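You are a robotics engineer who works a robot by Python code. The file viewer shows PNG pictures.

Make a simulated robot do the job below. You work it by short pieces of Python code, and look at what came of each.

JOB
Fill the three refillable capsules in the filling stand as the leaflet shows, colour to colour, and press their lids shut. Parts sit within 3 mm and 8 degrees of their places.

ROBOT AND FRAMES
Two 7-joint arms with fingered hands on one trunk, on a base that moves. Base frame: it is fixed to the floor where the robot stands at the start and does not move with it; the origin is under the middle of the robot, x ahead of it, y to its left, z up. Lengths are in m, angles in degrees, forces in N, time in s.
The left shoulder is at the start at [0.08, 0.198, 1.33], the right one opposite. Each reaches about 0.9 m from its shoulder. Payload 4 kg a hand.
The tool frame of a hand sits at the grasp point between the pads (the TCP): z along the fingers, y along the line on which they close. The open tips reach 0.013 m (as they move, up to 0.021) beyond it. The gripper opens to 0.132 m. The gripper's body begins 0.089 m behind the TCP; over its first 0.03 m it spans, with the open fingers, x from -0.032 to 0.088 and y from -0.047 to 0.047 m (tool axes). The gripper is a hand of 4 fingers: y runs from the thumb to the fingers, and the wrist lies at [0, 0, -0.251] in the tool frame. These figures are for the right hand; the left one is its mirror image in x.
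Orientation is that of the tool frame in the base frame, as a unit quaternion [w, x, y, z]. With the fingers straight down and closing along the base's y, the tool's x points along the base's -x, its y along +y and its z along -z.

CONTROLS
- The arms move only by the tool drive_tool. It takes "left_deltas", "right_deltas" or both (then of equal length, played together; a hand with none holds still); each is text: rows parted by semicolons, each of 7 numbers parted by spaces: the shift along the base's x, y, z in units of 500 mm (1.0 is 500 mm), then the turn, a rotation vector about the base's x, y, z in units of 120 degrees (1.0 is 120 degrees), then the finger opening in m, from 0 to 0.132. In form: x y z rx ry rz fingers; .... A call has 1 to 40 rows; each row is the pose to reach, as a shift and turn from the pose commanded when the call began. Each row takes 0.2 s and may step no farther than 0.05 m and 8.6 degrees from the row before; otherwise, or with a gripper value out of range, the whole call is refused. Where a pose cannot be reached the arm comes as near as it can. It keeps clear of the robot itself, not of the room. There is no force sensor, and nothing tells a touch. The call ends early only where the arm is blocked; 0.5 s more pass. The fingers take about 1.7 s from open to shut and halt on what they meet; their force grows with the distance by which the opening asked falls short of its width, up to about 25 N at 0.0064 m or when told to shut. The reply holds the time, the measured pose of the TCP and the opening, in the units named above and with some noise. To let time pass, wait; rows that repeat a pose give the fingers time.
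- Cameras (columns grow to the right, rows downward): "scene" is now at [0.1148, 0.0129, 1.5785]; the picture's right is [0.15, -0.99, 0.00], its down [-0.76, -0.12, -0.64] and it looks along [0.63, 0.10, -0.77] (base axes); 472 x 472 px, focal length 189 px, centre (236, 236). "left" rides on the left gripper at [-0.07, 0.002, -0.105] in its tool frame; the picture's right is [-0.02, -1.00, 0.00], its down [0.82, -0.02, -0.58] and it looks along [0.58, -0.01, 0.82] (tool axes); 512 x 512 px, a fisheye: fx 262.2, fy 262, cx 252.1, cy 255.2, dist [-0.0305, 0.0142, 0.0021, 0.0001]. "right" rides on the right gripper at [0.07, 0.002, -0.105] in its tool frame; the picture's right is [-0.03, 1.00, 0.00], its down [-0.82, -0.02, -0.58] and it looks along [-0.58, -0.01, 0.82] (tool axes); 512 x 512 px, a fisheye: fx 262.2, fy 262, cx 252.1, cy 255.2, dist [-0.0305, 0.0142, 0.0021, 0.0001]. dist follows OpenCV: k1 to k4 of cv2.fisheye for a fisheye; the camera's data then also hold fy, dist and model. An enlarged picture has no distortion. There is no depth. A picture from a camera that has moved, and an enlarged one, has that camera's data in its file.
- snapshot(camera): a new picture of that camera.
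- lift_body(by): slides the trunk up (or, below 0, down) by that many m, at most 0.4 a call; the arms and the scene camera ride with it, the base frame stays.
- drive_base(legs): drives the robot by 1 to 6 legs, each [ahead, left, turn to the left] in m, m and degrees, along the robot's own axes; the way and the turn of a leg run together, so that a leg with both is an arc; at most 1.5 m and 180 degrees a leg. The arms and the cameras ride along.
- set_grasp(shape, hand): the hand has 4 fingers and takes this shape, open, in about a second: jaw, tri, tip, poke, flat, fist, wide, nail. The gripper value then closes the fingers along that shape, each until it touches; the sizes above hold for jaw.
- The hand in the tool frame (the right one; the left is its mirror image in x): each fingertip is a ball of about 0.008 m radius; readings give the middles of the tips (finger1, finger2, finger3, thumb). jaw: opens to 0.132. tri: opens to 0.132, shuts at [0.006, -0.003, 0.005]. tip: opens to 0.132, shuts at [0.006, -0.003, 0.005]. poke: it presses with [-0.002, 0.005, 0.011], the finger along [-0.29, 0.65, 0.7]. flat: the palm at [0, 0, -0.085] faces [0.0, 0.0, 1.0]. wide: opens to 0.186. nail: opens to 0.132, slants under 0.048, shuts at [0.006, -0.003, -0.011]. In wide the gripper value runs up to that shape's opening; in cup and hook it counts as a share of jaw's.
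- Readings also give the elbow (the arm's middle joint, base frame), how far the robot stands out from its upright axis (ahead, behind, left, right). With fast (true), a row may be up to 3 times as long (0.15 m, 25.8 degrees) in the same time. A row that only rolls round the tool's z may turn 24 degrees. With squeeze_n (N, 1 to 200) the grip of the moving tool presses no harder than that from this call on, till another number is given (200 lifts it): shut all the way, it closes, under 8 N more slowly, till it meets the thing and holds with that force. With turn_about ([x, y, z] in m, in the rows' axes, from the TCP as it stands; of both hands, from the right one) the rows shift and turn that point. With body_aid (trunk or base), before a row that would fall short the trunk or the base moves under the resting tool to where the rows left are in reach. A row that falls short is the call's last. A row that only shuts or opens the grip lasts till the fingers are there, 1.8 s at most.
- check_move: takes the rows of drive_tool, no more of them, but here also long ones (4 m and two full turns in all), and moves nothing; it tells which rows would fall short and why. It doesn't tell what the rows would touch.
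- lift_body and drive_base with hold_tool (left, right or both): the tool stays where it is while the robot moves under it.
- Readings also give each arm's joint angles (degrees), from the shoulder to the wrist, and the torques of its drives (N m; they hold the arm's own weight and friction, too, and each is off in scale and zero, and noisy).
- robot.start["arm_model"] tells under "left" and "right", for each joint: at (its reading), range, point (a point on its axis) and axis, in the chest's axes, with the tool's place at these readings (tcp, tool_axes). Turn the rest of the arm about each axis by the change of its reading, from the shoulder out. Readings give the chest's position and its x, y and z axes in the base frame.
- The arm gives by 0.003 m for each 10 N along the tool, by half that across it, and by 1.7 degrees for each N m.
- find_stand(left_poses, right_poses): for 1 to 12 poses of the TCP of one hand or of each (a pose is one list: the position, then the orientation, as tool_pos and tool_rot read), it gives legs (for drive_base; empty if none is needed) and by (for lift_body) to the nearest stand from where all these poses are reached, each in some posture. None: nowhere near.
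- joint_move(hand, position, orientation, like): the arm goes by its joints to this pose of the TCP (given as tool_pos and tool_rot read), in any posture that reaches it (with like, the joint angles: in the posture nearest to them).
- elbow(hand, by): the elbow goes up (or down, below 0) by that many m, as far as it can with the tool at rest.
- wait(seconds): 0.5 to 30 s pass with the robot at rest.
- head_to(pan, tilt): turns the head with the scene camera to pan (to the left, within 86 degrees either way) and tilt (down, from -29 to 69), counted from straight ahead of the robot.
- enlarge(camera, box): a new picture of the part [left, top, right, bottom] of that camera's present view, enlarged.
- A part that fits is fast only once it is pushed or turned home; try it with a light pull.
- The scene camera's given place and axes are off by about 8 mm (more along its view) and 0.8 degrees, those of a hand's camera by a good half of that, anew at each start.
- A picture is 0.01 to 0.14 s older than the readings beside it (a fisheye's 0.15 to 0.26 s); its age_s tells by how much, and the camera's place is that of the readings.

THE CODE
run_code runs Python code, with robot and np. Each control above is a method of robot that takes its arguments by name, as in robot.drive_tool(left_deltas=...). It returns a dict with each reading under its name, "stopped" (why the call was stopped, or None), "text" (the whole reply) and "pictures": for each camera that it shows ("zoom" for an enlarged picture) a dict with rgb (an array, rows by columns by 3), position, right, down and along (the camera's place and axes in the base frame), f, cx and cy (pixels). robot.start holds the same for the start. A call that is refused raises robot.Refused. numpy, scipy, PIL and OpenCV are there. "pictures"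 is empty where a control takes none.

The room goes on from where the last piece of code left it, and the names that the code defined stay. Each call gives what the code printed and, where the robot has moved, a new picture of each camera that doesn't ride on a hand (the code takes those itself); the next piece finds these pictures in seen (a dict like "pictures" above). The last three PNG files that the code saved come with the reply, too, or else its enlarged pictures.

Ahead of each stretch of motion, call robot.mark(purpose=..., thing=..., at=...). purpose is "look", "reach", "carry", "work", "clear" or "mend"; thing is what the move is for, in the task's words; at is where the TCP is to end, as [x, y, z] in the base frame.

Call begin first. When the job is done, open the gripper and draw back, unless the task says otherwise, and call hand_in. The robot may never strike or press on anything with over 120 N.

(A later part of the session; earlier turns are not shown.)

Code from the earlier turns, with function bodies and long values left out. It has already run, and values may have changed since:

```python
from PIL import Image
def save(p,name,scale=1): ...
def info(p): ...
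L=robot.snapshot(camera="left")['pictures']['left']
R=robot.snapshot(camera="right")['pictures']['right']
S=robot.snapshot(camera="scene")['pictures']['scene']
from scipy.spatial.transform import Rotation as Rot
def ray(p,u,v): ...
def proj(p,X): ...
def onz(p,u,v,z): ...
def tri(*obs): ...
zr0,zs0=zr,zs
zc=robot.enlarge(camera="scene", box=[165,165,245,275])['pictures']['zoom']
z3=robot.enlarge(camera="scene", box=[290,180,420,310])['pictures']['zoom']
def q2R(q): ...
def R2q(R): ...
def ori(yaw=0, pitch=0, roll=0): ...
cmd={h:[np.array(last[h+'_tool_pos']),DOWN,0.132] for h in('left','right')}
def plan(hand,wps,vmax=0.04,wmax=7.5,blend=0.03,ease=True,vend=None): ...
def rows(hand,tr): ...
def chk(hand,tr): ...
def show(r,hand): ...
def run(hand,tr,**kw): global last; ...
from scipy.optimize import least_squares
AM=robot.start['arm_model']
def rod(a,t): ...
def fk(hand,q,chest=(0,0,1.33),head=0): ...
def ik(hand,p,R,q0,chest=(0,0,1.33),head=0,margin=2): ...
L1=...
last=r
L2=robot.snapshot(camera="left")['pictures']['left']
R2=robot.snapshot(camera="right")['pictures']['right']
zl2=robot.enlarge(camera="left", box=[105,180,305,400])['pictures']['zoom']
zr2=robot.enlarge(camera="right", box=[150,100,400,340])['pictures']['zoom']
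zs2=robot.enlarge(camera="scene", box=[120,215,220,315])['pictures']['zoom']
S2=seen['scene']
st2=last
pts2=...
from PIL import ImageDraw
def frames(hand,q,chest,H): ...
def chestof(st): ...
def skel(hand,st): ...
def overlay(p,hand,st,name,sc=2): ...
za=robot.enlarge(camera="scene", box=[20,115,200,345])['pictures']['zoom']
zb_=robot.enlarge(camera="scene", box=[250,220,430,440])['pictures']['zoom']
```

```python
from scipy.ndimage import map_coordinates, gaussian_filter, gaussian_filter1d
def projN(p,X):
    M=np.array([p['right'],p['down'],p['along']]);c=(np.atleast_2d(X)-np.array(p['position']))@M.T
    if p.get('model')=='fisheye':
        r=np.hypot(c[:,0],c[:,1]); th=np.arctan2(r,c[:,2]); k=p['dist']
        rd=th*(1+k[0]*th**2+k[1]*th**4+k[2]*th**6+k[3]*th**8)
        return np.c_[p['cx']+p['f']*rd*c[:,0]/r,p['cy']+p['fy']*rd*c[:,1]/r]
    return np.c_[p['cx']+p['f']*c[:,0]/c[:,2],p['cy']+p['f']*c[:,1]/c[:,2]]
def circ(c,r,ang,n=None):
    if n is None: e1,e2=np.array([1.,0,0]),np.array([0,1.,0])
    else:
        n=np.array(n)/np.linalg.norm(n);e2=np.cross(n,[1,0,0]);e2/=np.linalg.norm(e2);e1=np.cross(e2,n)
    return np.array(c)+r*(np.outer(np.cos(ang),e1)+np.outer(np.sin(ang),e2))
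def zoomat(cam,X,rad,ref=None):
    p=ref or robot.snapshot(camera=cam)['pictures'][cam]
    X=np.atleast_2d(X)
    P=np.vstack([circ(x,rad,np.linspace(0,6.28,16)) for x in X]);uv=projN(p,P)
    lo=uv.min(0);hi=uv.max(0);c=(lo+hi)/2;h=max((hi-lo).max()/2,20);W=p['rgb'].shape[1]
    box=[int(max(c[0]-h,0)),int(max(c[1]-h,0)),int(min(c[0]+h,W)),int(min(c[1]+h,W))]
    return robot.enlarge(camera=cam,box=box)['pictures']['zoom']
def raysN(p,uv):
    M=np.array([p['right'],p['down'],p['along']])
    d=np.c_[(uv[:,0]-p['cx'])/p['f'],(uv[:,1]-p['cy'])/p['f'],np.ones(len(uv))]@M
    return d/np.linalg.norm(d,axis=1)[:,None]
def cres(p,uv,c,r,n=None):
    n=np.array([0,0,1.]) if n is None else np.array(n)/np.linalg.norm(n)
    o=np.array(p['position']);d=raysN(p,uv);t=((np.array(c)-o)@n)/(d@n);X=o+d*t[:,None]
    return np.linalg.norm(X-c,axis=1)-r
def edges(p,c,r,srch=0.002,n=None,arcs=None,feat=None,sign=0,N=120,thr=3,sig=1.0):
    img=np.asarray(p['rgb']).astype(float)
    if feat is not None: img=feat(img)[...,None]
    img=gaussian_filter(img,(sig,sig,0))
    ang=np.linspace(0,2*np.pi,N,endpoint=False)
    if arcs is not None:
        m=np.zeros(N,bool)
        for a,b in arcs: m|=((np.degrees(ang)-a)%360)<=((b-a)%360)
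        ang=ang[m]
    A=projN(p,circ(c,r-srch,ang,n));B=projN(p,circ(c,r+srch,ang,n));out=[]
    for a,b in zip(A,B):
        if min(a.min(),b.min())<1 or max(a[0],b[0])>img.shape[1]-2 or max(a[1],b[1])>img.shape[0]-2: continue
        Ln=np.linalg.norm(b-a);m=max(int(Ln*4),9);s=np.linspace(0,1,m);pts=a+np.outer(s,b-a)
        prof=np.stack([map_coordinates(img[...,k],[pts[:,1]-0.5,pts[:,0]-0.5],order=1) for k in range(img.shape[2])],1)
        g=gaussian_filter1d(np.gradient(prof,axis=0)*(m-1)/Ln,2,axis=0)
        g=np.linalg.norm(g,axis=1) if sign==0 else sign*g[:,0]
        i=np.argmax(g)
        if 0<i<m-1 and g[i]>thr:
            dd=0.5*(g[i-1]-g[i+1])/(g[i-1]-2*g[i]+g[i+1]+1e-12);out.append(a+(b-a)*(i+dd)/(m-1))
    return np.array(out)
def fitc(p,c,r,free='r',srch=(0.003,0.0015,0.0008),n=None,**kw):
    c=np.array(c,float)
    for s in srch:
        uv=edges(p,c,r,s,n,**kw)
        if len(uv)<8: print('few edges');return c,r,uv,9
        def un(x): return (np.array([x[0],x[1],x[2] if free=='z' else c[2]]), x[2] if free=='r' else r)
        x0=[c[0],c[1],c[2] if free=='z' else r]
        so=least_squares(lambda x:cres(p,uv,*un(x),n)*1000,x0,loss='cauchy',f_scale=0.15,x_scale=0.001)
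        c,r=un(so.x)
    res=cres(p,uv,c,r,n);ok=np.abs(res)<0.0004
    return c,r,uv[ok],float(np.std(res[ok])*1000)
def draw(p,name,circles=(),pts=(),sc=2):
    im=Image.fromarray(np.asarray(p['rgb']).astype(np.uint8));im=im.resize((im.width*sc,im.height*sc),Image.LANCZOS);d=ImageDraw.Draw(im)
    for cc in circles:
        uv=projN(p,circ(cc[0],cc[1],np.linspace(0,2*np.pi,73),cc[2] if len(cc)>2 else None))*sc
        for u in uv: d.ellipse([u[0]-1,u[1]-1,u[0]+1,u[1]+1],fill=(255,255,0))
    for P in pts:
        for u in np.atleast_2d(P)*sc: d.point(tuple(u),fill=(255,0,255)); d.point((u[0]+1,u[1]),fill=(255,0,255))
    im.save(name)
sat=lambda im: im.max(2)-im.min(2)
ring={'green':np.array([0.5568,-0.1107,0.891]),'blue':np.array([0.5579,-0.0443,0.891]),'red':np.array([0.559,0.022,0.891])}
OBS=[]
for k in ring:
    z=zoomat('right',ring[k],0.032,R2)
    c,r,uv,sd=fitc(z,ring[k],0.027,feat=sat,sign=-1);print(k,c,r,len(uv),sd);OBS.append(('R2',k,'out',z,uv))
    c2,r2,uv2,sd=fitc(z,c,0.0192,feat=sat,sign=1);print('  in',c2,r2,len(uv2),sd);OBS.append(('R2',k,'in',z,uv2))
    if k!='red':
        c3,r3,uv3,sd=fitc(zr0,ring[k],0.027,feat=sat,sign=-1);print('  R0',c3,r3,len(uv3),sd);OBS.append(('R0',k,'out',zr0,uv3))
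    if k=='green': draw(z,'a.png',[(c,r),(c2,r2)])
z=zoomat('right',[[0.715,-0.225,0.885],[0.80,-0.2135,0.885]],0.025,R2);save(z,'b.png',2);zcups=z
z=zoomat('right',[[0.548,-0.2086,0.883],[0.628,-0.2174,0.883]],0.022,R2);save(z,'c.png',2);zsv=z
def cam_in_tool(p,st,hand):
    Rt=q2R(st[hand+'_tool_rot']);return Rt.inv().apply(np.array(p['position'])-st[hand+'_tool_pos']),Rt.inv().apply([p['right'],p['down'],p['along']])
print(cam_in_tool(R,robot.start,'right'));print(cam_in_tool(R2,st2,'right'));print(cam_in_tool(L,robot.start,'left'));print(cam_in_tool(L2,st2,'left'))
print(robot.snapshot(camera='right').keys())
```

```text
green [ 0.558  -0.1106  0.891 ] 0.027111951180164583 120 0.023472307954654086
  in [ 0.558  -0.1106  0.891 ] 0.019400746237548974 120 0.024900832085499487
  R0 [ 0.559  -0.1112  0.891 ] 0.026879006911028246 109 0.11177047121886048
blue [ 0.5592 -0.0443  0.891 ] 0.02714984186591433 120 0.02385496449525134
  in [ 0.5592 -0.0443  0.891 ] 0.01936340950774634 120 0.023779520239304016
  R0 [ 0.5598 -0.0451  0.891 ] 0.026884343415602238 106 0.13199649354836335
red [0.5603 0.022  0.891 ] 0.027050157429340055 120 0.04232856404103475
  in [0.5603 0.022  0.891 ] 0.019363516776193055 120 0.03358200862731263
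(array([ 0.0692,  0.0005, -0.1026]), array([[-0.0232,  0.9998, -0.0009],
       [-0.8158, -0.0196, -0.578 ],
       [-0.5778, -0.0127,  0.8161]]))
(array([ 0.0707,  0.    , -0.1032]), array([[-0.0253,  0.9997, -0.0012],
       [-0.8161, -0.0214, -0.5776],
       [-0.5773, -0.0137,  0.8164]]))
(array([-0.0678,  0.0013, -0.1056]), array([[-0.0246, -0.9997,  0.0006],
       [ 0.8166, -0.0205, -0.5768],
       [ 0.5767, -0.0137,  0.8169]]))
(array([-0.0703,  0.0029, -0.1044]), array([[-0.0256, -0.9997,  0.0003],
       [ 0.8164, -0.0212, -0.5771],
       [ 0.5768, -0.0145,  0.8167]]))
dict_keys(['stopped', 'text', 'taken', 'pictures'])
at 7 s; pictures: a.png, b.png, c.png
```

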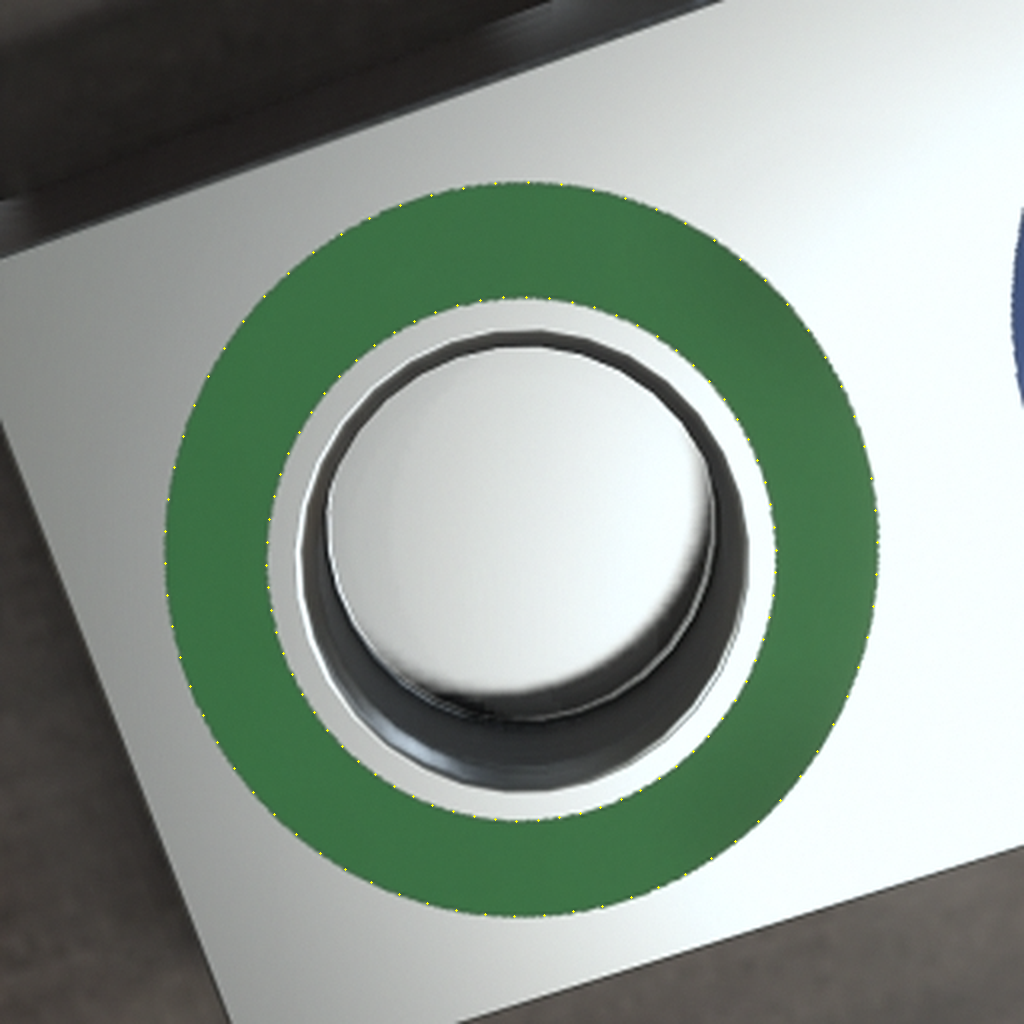

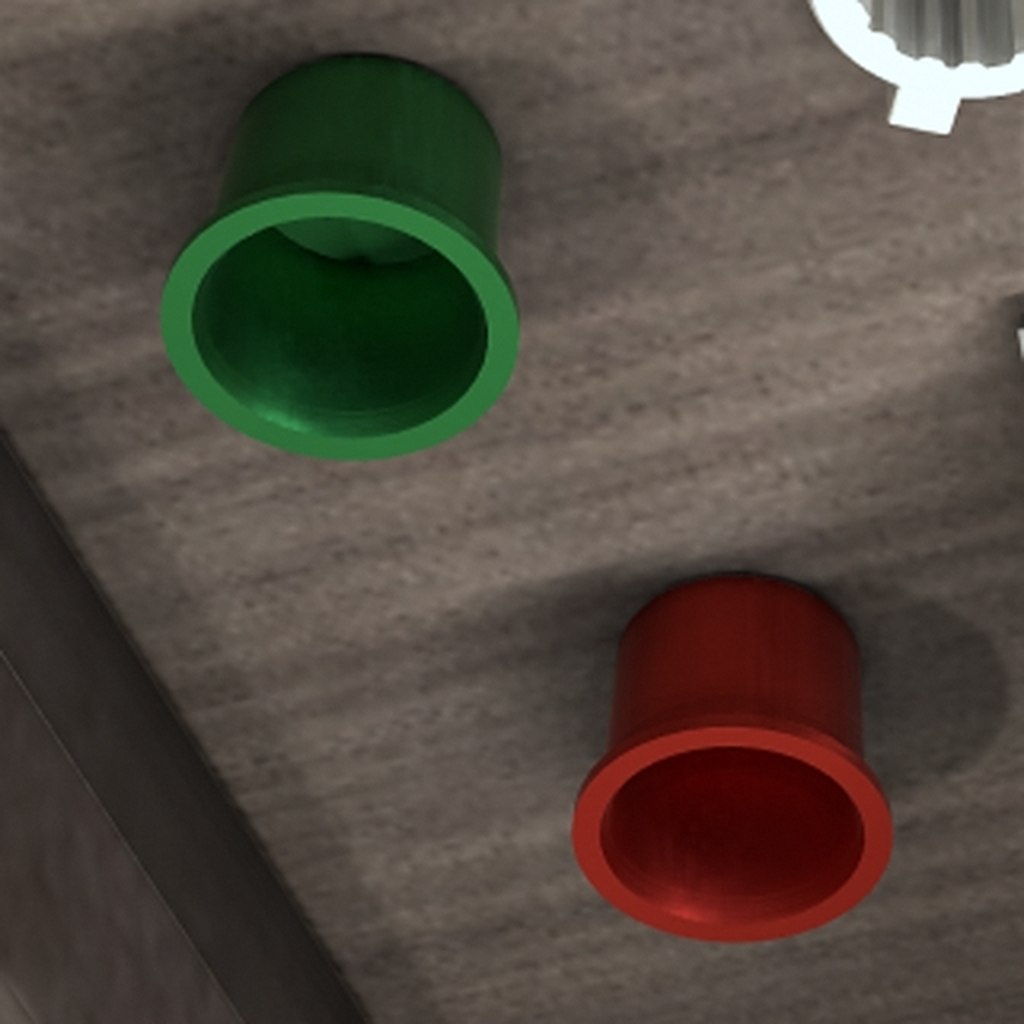

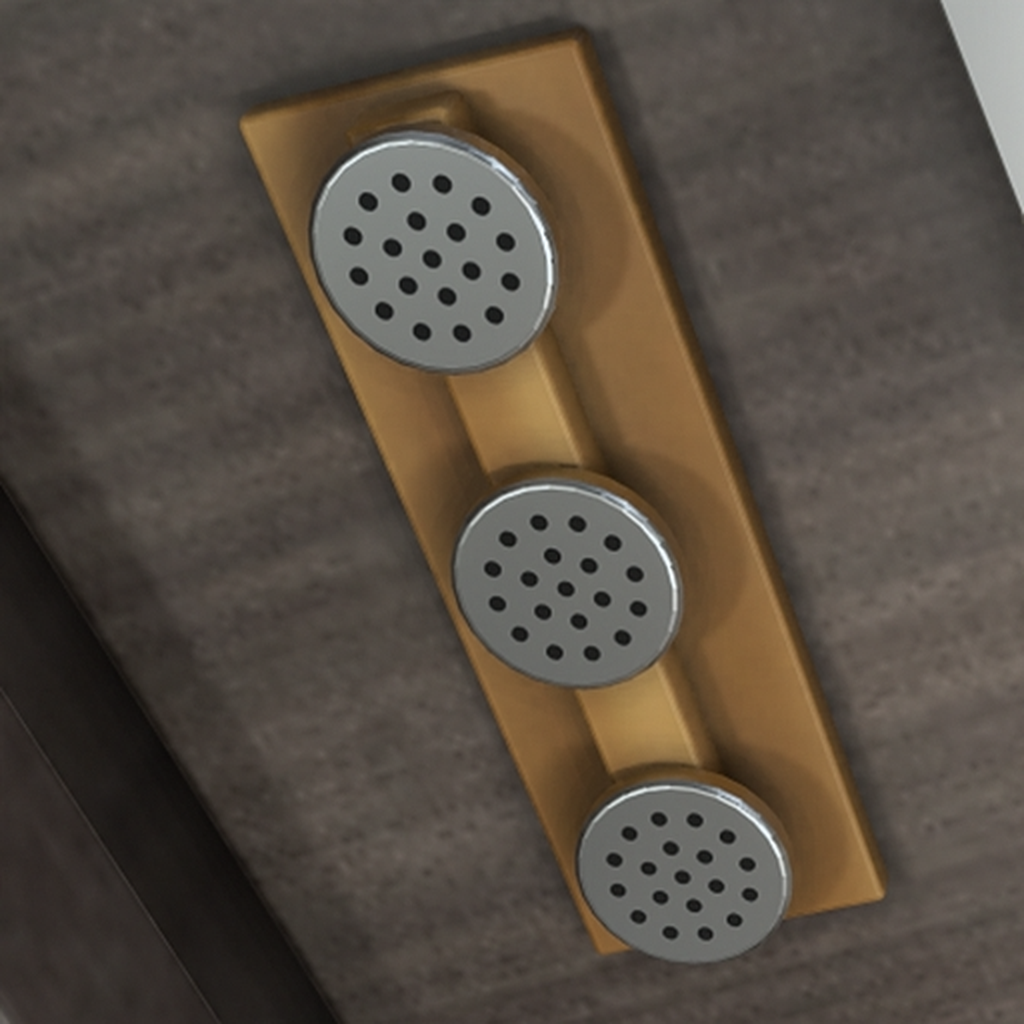

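```python
def rep(nm,f): print(nm,f[0],'r %.5f'%f[1],len(f[2]),'sd %.3f'%f[3]); return f
cs=[]
for k,c in [('g',(0.716,-0.225,0.892)),('r',(0.802,-0.2135,0.892))]:
    f=rep(k+' out',fitc(zcups,c,0.0175,arcs=[(-100,80)]));cs.append(f[:2])
    f=rep(k+' in',fitc(zcups,f[0],0.0146,srch=(0.0012,0.0008)));cs.append(f[:2])
    for zz in [0.865]:
        f2=rep(k+' bottom',fitc(zcups,[f[0][0],f[0][1],zz],0.0145,arcs=[(80,250)],srch=(0.002,0.001)));cs.append(f2[:2])
draw(zcups,'a.png',cs)
for uv in [(432,259),(566,589),(683,877)]: print('sieve',onz(zsv,uv[0]/2,uv[1]/2,0.883))
rep('sieve',fitc(zsv,onz(zsv,283,294.5,0.883),0.0135,srch=(0.001,0.0006),arcs=[(-100,60)]))
zg=OBS[0][3]
rep('hole top',fitc(zg,[0.558,-0.1106,0.891],0.0165,srch=(0.001,0.0006)))
rep('hole bottom',fitc(zg,[0.558,-0.1106,0.876],0.0152,srch=(0.001,0.0006),arcs=[(-90,90)]))
zp=zoomat('right',[0.636,-0.0896,0.878],0.02,R2)
f=rep('puck',fitc(zp,[0.637,-0.0896,0.882],0.0125)); f2=rep('puck bot',fitc(zp,[0.637,-0.0896,0.865],0.0125,arcs=[(100,260)]))
draw(zp,'b.png',[f[:2],f2[:2]])
zz=zoomat('left',[[0.9295,0.3047,0.873],[0.799,0.3164,0.89]],0.025,L2)
f=rep('blue lid',fitc(zz,[0.9295,0.3047,0.873],0.019));f2=rep('blue cup',fitc(zz,[0.7991,0.3164,0.892],0.0178))
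draw(zz,'c.png',[f[:2],f2[:2]])
```

```text
g out [ 0.7147 -0.2253  0.892 ] r 0.01860 60 sd 0.043
g in [ 0.7148 -0.2253  0.892 ] r 0.01531 115 sd 0.049
g bottom [ 0.7137 -0.2248  0.865 ] r 0.01445 55 sd 0.141
r out [ 0.8014 -0.2139  0.892 ] r 0.01857 60 sd 0.030
r in [ 0.8015 -0.2139  0.892 ] r 0.01528 113 sd 0.078
r bottom [ 0.8    -0.2134  0.865 ] r 0.01452 50 sd 0.166
sieve [ 0.5483 -0.2087  0.883 ]
sieve [ 0.5883 -0.2131  0.883 ]
sieve [ 0.6281 -0.2175  0.883 ]
sieve [ 0.5884 -0.2133  0.883 ] r 0.01304 36 sd 0.107
hole top [ 0.558  -0.1104  0.891 ] r 0.01705 109 sd 0.084
hole bottom [ 0.5587 -0.1108  0.876 ] r 0.01550 54 sd 0.120
puck [ 0.6362 -0.0891  0.882 ] r 0.01293 114 sd 0.120
puck bot [ 0.6365 -0.0892  0.865 ] r 0.01303 50 sd 0.072
blue lid [0.9294 0.305  0.873 ] r 0.01899 120 sd 0.077
blue cup [0.8002 0.3171 0.892 ] r 0.01687 60 sd 0.151
at 7 s; pictures: a.png, b.png, c.png
```

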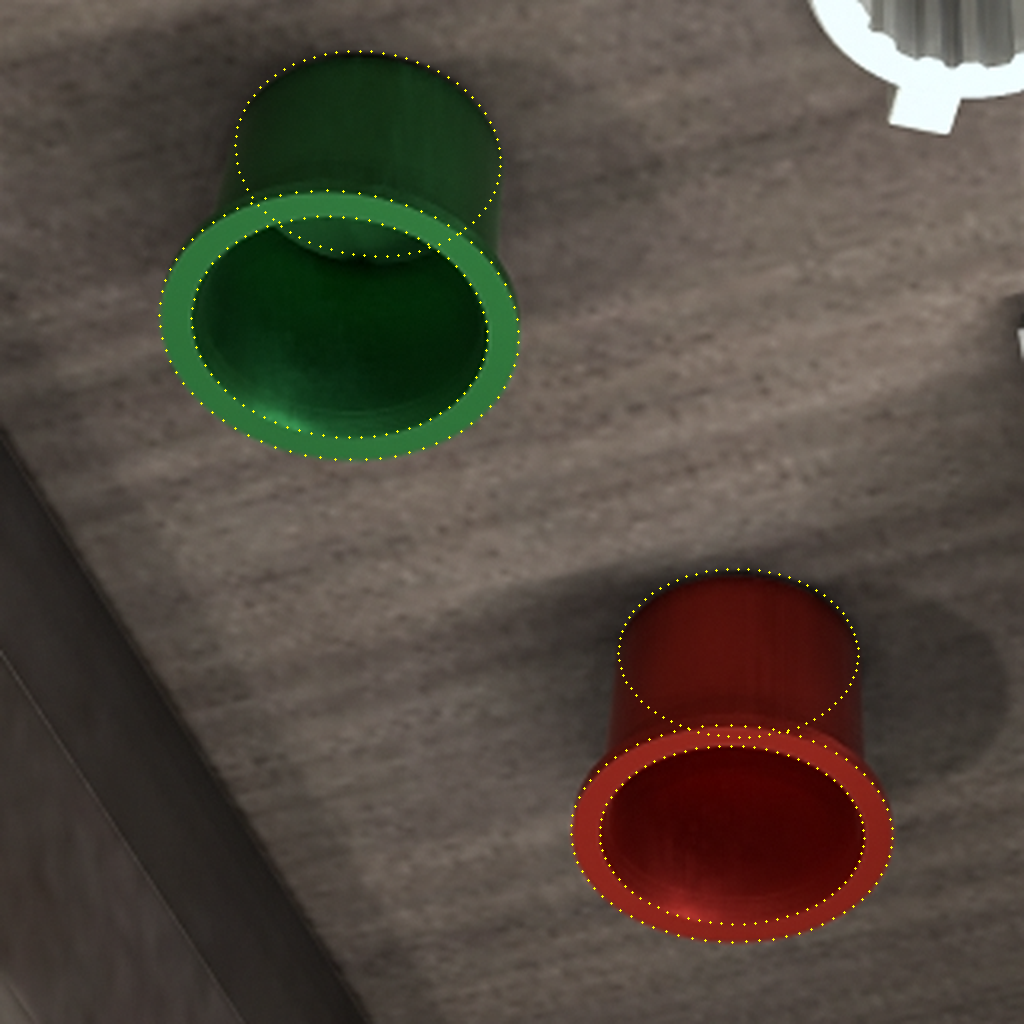

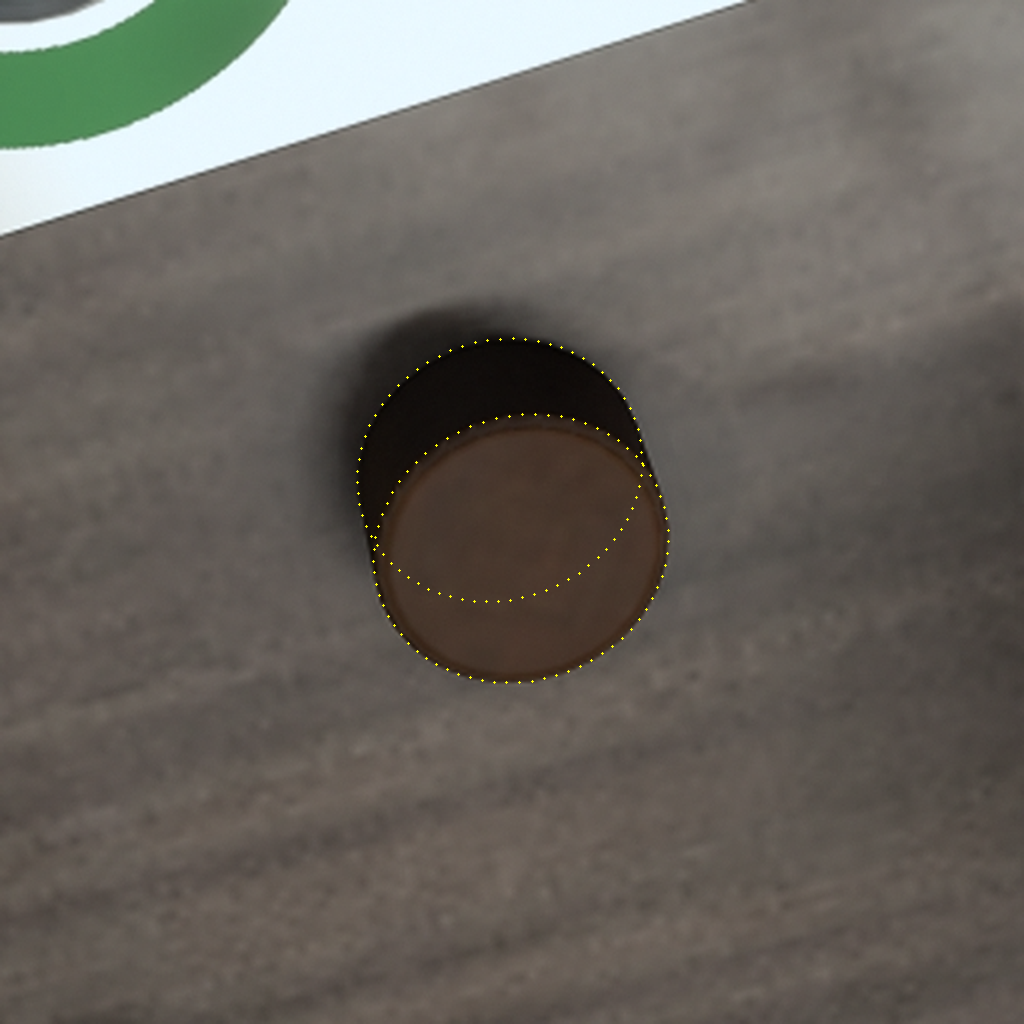

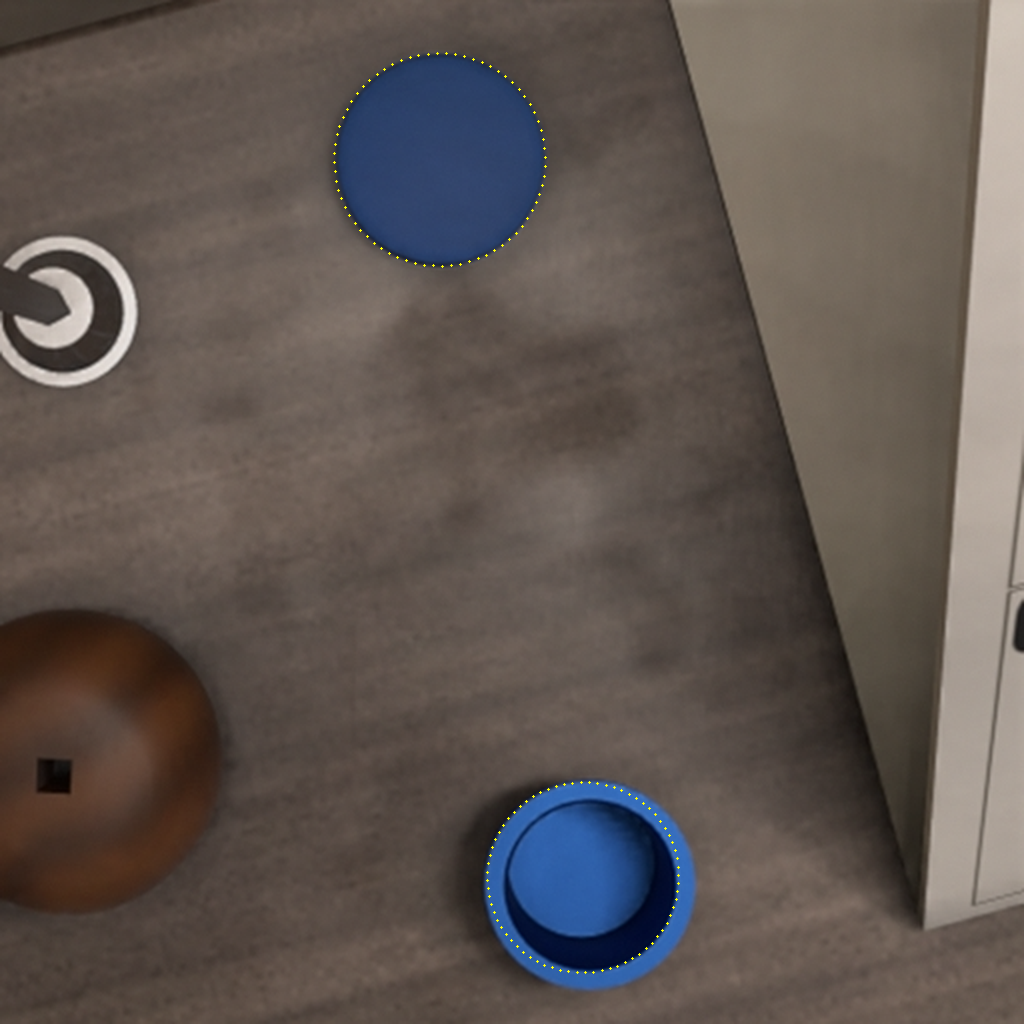

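```python
print('kettle knob',tri((z3,713/2,100/2),(zb_,603/2,43/2)))
print('kettle spout',tri((z3,541/2,123/2),(zb_,515/2,48/2)))
print('kettle base left',onz(z3,352/2,375/2,0.925), onz(zr2,73/2,975/2,0.925))
print('mug rim right',tri((z3,573/2,545/2),(zb_,597/2,325/2)), 'mug left',onz(R2,226/2,510/2,1.0))
def d_rect(P,o,u,v,lu,lv):
    D=P-o;a=np.clip(D@u,0,lu);b=np.clip(D@v,0,lv)
    return np.linalg.norm(D-np.outer(a,u)-np.outer(b,v),axis=1)
def d_cyl(P,x,y,r,ztop):
    dr=np.hypot(P[:,0]-x,P[:,1]-y)-r;dz=P[:,2]-ztop
    return np.where((dr>0)&(dz>0),np.hypot(dr,dz),np.maximum(dr,dz))
def d_box(P,lo,hi):
    d=np.maximum(np.array(lo)-P,P-np.array(hi));return np.linalg.norm(np.maximum(d,0),axis=1)+np.minimum(d.max(1),0)
def mkrect(a,b,c):
    a,b,c=map(np.array,(a,b,c));u=b-a;lu=np.linalg.norm(u);u/=lu;v=c-a;v-=u*(v@u);lv=np.linalg.norm(v);return (a,u,v/lv,lu,lv)
LEAF=mkrect((0.535,0.09,0.866),(0.545,0.516,0.866),(0.687,0.088,1.127))
PEP=mkrect((0.758,-0.168,0.866),(0.769,0.257,0.866),(0.914,-0.17,1.127))
def obst(P):
    return {'leaf':d_rect(P,*LEAF)-0.002,'pep':d_rect(P,*PEP)-0.002,'back':0.985-P[:,0],'lwall':0.655-P[:,1],
     'shaft':d_cyl(P,0.924,0.379,0.004,1.012),'body':d_cyl(P,0.671,-0.014,0.026,0.974),'counter':d_box(P,(0.34,-2,0),(1,-0.28,0.917)),
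     'dome':d_cyl(P,0.843,0.398,0.027,0.895),'mbase':d_cyl(P,0.831,0.568,0.033,0.887),'kettle':d_cyl(P,0.76,-0.43,0.09,1.14),'mug':d_cyl(P,0.57,-0.38,0.045,1.015),
     'gusset':d_rect(P,*mkrect((0.73,0.43,0.866),(0.66,0.43,1.07),(0.55,0.43,0.866)))}
def body(hand,q,chest,head,w=0.05):
    p,Rm,pts=fk(hand,q,chest,head);S=[];sg=1 if hand=='right' else -1
    def seg(a,b,r,n,nm):
        for s in np.linspace(0,1,n): S.append((a+(b-a)*s,r,nm))
    seg(pts[2],pts[3],0.06,4,'upper');seg(pts[3],pts[4],0.056,4,'elbow');seg(pts[4],pts[5],0.045,14,'fore');S.append((pts[5],0.054,'wrist'))
    T=lambda x,y,z:p+Rm@np.array([sg*x,y,z])
    seg(T(0,0,-0.23),T(0,0,-0.15),0.036,5,'neck')
    for x in(-0.012,0.012):
        for y in(-0.026,0.026): seg(T(x,y,-0.13),T(x,y,-0.1),0.023,2,'palm')
    seg(T(0.073,0,-0.112),T(0.04,0,-0.16),0.018,3,'cam')
    for x in(-0.018,0.018):
        for sy in(-1,1):
            seg(T(x,sy*0.033,-0.085),T(x,sy*(w/2+0.02),-0.04),0.012,4,'finger');seg(T(x,sy*(w/2+0.016),-0.03),T(x,sy*(w/2+0.008),0.005),0.009,4,'tip')
    return S
def clear(hand,q,chest,head,w=0.05,top=3):
    S=body(hand,q,chest,head,w);P=np.array([s[0] for s in S]);r=np.array([s[1] for s in S]);o=obst(P);out=[]
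    for k,d in o.items():
        i=np.argmin(d-r);out.append((round(float(d[i]-r[i]),3),k,S[i][2]))
    return sorted(out)[:top]
def bestpost(hand,p,R,chest,head,w=0.05):
    res=[]
    sgn=1
    for q0 in ([[0,0,0,10,70,-100,100],[0,-30,60,10,70,-130,120],[0,-40,50,60,70,-130,120],[0,-20,0,50,70,-100,100]] if hand=='left' else [[0,0,0,10,110,100,60],[0,-30,60,10,110,130,50],[0,-40,50,60,110,130,50],[0,-20,0,50,110,100,60]]):
        q,e1,e2=ik(hand,np.array(p),R,q0,chest,head,margin=3)
        if e1<1 and e2<0.5: res.append((clear(hand,q,chest,head,w),q.round(0)))
    return sorted(res,key=lambda x:-x[0][0][0])
CH=(0.2505,0.1414,1.4265);HD=-17.7
for nm,p in [('green cup',(0.715,-0.225,0.894)),('red cup',(0.801,-0.214,0.894)),('puckC',(0.636,-0.089,0.884)),('sieve',(0.548,-0.209,0.888)),('red hole',(0.56,0.022,0.905)),('green hole',(0.558,-0.11,0.905))]:
    for yaw in [-30,0,20]:
        b=bestpost('right',p,ori(yaw),CH,HD); print(nm,yaw,b[0] if b else None)
```

```text
kettle knob (array([ 0.7416, -0.4447,  1.1539]), [0.0002816352109810828, 0.00028163521098115])
kettle spout (array([ 0.7779, -0.4011,  1.1092]), [0.004931140342831331, 0.004931140342831384])
kettle base left [ 0.7487 -0.3664  0.925 ] [ 0.778  -0.3683  0.925 ]
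mug rim right (array([ 0.5489, -0.3874,  1.0306]), [0.0014696299348551322, 0.001469629934855382]) mug left [ 0.5619 -0.2601  1.    ]
green cup -30 ([(0.004, 'counter', 'tip'), (0.032, 'pep', 'tip'), (0.063, 'kettle', 'finger')], array([  1.,   9.,  36.,  48., 143., 113.,  64.]))
green cup 0 ([(0.007, 'counter', 'tip'), (0.03, 'pep', 'tip'), (0.06, 'kettle', 'finger')], array([  1.,   7.,  40.,  44., 144., 112.,  35.]))
green cup 20 ([(0.003, 'counter', 'tip'), (0.037, 'pep', 'tip'), (0.061, 'kettle', 'finger')], array([  1.,   7.,  42.,  42., 144., 111.,  15.]))
red cup -30 ([(-0.013, 'pep', 'finger'), (0.013, 'counter', 'finger'), (0.069, 'kettle', 'finger')], array([ -3.,  37.,  17.,  28., 150.,  99.,  75.]))
red cup 0 ([(-0.006, 'pep', 'finger'), (0.015, 'counter', 'finger'), (0.071, 'kettle', 'finger')], array([ -3.,  36.,  19.,  26., 150.,  98.,  45.]))
red cup 20 ([(-0.011, 'pep', 'finger'), (0.012, 'counter', 'finger'), (0.07, 'kettle', 'finger')], array([ -3.,  36.,  20.,  24., 150.,  97.,  26.]))
puckC -30 ([(0.001, 'body', 'finger'), (0.082, 'pep', 'tip'), (0.124, 'leaf', 'palm')], array([-15., -14.,  41.,  72., 138., 121.,  76.]))
puckC 0 ([(-0.004, 'body', 'finger'), (0.095, 'pep', 'tip'), (0.126, 'leaf', 'finger')], array([-15., -16.,  45.,  68., 139., 119.,  47.]))
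puckC 20 ([(0.005, 'body', 'finger'), (0.085, 'pep', 'tip'), (0.124, 'leaf', 'palm')], array([-15., -18.,  48.,  66., 140., 118.,  27.]))
sieve -30 ([(0.014, 'counter', 'finger'), (0.069, 'mug', 'finger'), (0.148, 'body', 'finger')], array([  8., -27.,  45.,  81., 138., 123.,  52.]))
sieve 0 ([(0.016, 'counter', 'finger'), (0.069, 'mug', 'finger'), (0.145, 'body', 'finger')], array([  8., -30.,  49.,  78., 139., 121.,  23.]))
sieve 20 ([(0.013, 'counter', 'finger'), (0.068, 'mug', 'finger'), (0.152, 'body', 'finger')], array([  8., -31.,  52.,  76., 139., 119.,   3.]))
red hole -30 ([(0.009, 'leaf', 'finger'), (0.059, 'body', 'finger'), (0.164, 'pep', 'tip')], array([-35., -26.,  40.,  89., 133., 130.,  91.]))
red hole 0 ([(0.008, 'leaf', 'finger'), (0.055, 'body', 'finger'), (0.176, 'pep', 'tip')], array([-35., -28.,  45.,  85., 135., 128.,  62.]))
red hole 20 ([(0.011, 'leaf', 'finger'), (0.041, 'body', 'finger'), (0.166, 'pep', 'tip')], array([-35., -30.,  48.,  83., 135., 126.,  43.]))
green hole -30 ([(0.062, 'body', 'finger'), (0.113, 'counter', 'finger'), (0.138, 'leaf', 'finger')], array([-10., -30.,  44.,  89., 134., 128.,  67.]))
green hole 0 ([(0.07, 'body', 'finger'), (0.116, 'counter', 'finger'), (0.14, 'leaf', 'finger')], array([-10., -33.,  49.,  85., 136., 126.,  38.]))
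green hole 20 ([(0.083, 'body', 'finger'), (0.113, 'counter', 'finger'), (0.138, 'leaf', 'finger')], array([-10., -35.,  52.,  83., 137., 124.,  19.]))
at 7 s; pictures: none, as the robot has not moved
```

```python
MOUNT={'right':(np.array([0.070,0.0003,-0.1029]),np.array([[-0.0243,0.9997,-0.001],[-0.816,-0.0205,-0.5778],[-0.5775,-0.0132,0.8162]])),
       'left':(np.array([-0.069,0.002,-0.105]),np.array([[-0.025,-0.9997,0.0004],[0.8165,-0.0208,-0.577],[0.5767,-0.014,0.8168]]))}
def tool_from_cam(p,hand):
    t,A=MOUNT[hand];M=np.array([p['right'],p['down'],p['along']])
    Rt=Rot.from_matrix(M.T@A);return np.array(p['position'])-Rt.apply(t),Rt
def sph_outline(p,c,r):
    o=np.array(p['position']);d=c-o;D=np.linalg.norm(d);d=d/D
    return (c-d*r*r/D, r*np.sqrt(1-r*r/D/D), d)
NOM=np.array([[0.018,0.074,0.005],[-0.018,0.074,0.005],[-0.018,-0.074,0.005],[0.018,-0.074,0.005]])
def tipview(hand,p,tips,name):
    t,Rt=tool_from_cam(p,hand);W=t+Rt.apply(tips);ims=[]
    for w in W:
        z=zoomat(hand,w,0.016,p);draw(z,'/tmp/t.png',[sph_outline(z,w,0.008)],sc=1);ims.append(Image.open('/tmp/t.png').copy().resize((512,512)))
    im=Image.new('RGB',(1024,1024))
    for i,m in enumerate(ims): im.paste(m,((i%2)*512,(i//2)*512))
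    im.save(name)
tipview('right',R2,NOM,'a.png');tipview('left',L2,NOM,'b.png')
```

```text
at 7 s; pictures: a.png, t.png, b.png
```

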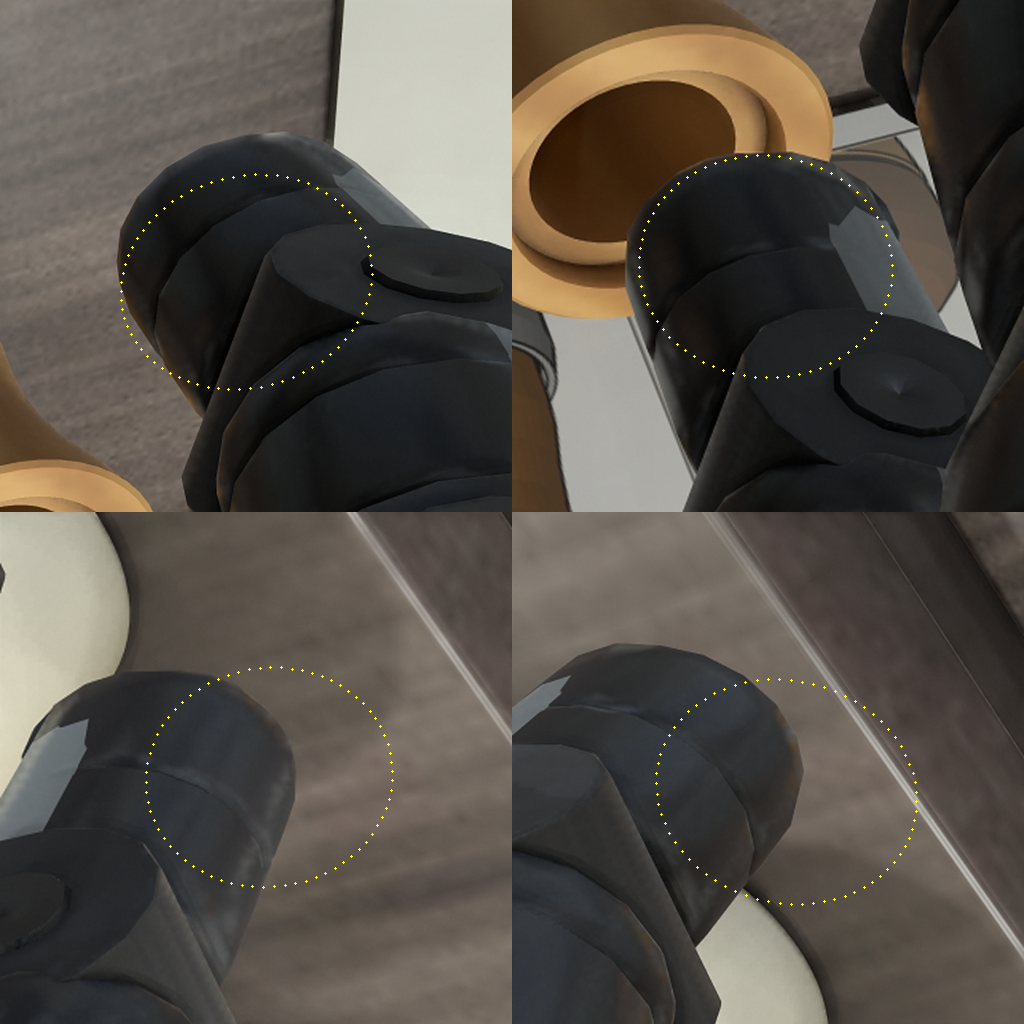

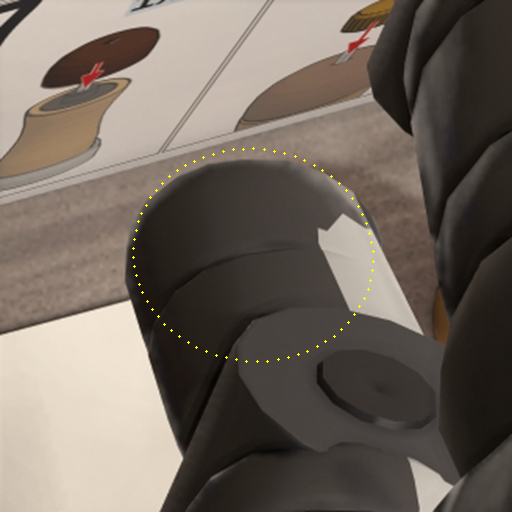

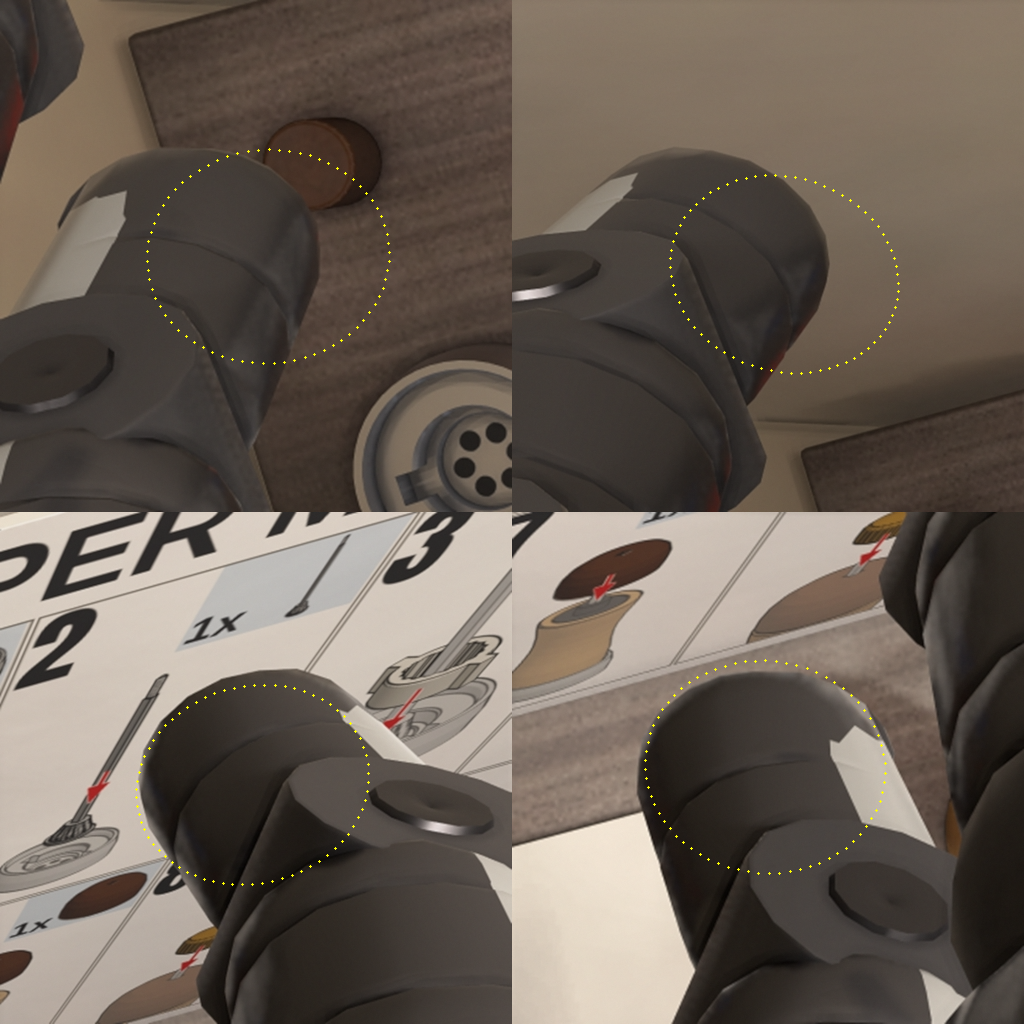

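```python
def tipfit(hand,p,tips,manual):
    t,Rt=tool_from_cam(p,hand);W=t+Rt.apply(tips);data=[]
    for w,uv in zip(W,manual):
        z=zoomat(hand,w,0.016,p);uv=np.array(uv,float)%512
        data.append(Rt.inv().apply(raysN(z,uv)))
    c0=MOUNT[hand][0]
    def f(x):
        out=[]
        for tp,d in zip(tips,data):
            v=tp-(c0+x[:3]/1000);d=Rot.from_rotvec(np.radians(x[4:7])).apply(d)
            out+=list((np.linalg.norm(np.cross(d,v),axis=1)*1000-x[3])/0.4)
        return np.r_[out,x[4:7]/0.3,(x[3]-8.3)/0.5]
    s=least_squares(f,[0,0,0,8,0,0,0]);print(hand,s.x,np.std(s.fun)*0.4);return s.x
mR=[[(118,262),(131,212),(165,170),(210,144),(260,132),(305,138)],[(626,268),(634,222),(668,180),(715,157),(785,152),(842,172),(880,205)],
    [(297,775),(288,738),(262,705),(222,680),(170,670),(105,680),(60,703)],[(803,770),(795,735),(770,700),(725,665),(680,650),(625,643),(580,655)]]
mL=[[(320,250),(312,212),(285,182),(245,160),(185,148),(125,160),(82,185)],[(829,262),(822,228),(795,190),(745,160),(690,148),(650,153),(615,172)],
    [(141,772),(150,738),(185,700),(230,677),(280,670),(330,680)],[(638,775),(645,738),(670,703),(715,678),(765,671),(820,680),(860,703)]]
xR=tipfit('right',R2,NOM,mR);xL=tipfit('left',L2,NOM,mL)
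```

```text
right [-4.948   4.1509  5.7273  8.3802 -0.0267  0.2065  0.1193] 0.21601436585986217
left [ 3.2096 -2.8073  4.9869  8.4599 -0.1263 -0.1361 -0.226 ] 0.15770271382927004
at 7 s; pictures: 059_zoom.png, 060_zoom.png, 061_zoom.png
```

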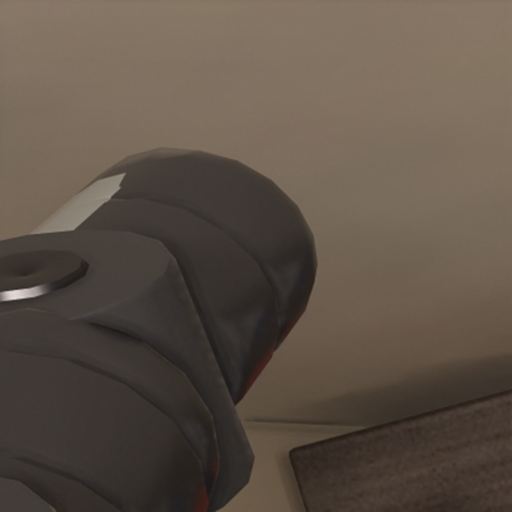

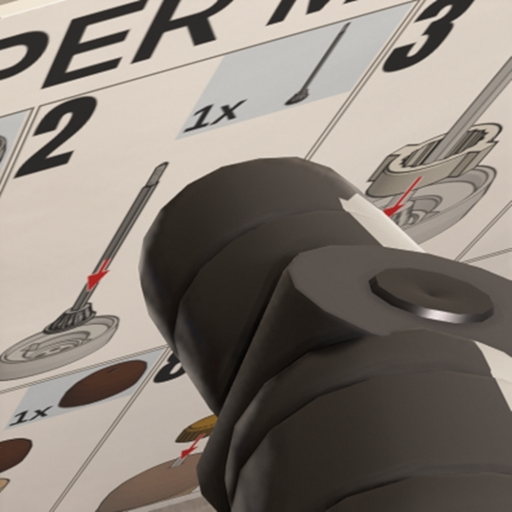

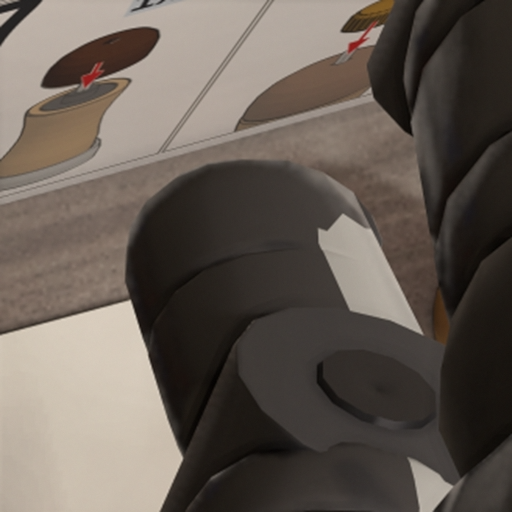

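```python
def sync(hand,st=None):
    st=st or last
    cmd[hand][0]=np.array(st[hand+'_tool_pos']);cmd[hand][1]=q2R(st[hand+'_tool_rot'])
sync('left');sync('right')
def simulate(hand,tr,st=None,verbose=True):
    st=st or last;q=np.array(st[hand+'_joint angles']);c,H=chestof(st);hd=np.degrees(np.arctan2(H[1,0],H[0,0]));worst=(9,)
    for i,(p,R_,w) in enumerate(tr):
        q,e1,e2=ik(hand,p,R_,q,c,hd,margin=1);cl=clear(hand,q,c,hd,w)
        if cl[0][0]<worst[0]: worst=cl[0]+(i,)
        if verbose: print(i,p,q.round(0),round(e1,1),round(e2,1),cl[:2])
    print('worst',worst);return q
def safe_run(hand,tr,**kw):
    r=robot.check_move(**{hand+'_deltas':rows(hand,tr)})
    if not r['text'].startswith('every row'): print(r['text']); raise RuntimeError('not in reach')
    return run(hand,tr,**kw)
tr=plan('right',[((0.68,-0.205,1.02),ori(65),0.045),((0.713,-0.221,0.95),ori(90),0.036)],wmax=8.2)
print(len(tr));simulate('right',tr,verbose=False)
robot.mark(purpose="reach",thing="green capsule cup",at=[0.714,-0.222,0.89])
r=safe_run('right',tr)
R3=robot.snapshot(camera="right")['pictures']['right'];save(R3,'a.png',2);st3=r
print(tool_from_cam(R3,'right')[0])
z=robot.enlarge(camera="scene", box=[250,215,350,335])['pictures']['zoom'];save(z,'b.png',2)
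```

```text
16
worst (0.036, 'kettle', 'cam', 15)
t 11.5 stopped None
right pos [0.7089, -0.2219, 0.9498] cmd [ 0.713 -0.221  0.95 ] rot err [ 0.16 -0.   -0.08] w 0.0378
 joints [0.9, -1.1, 62.6, 34.4, 140.3, 118.0, -58.3] elbow [0.4184, -0.1215, 1.2054] tq [-0.13, 19.38, 9.58, 4.8, -0.29, -0.05, 0.32]
 tips [[0.0184, 0.0261, 0.005], [-0.0182, 0.0266, 0.0056], [-0.0179, -0.0262, 0.005], [0.0175, -0.0262, 0.0048]]
[ 0.7079 -0.2219  0.95  ]
at 12 s; pictures: scene, a.png, b.png
```

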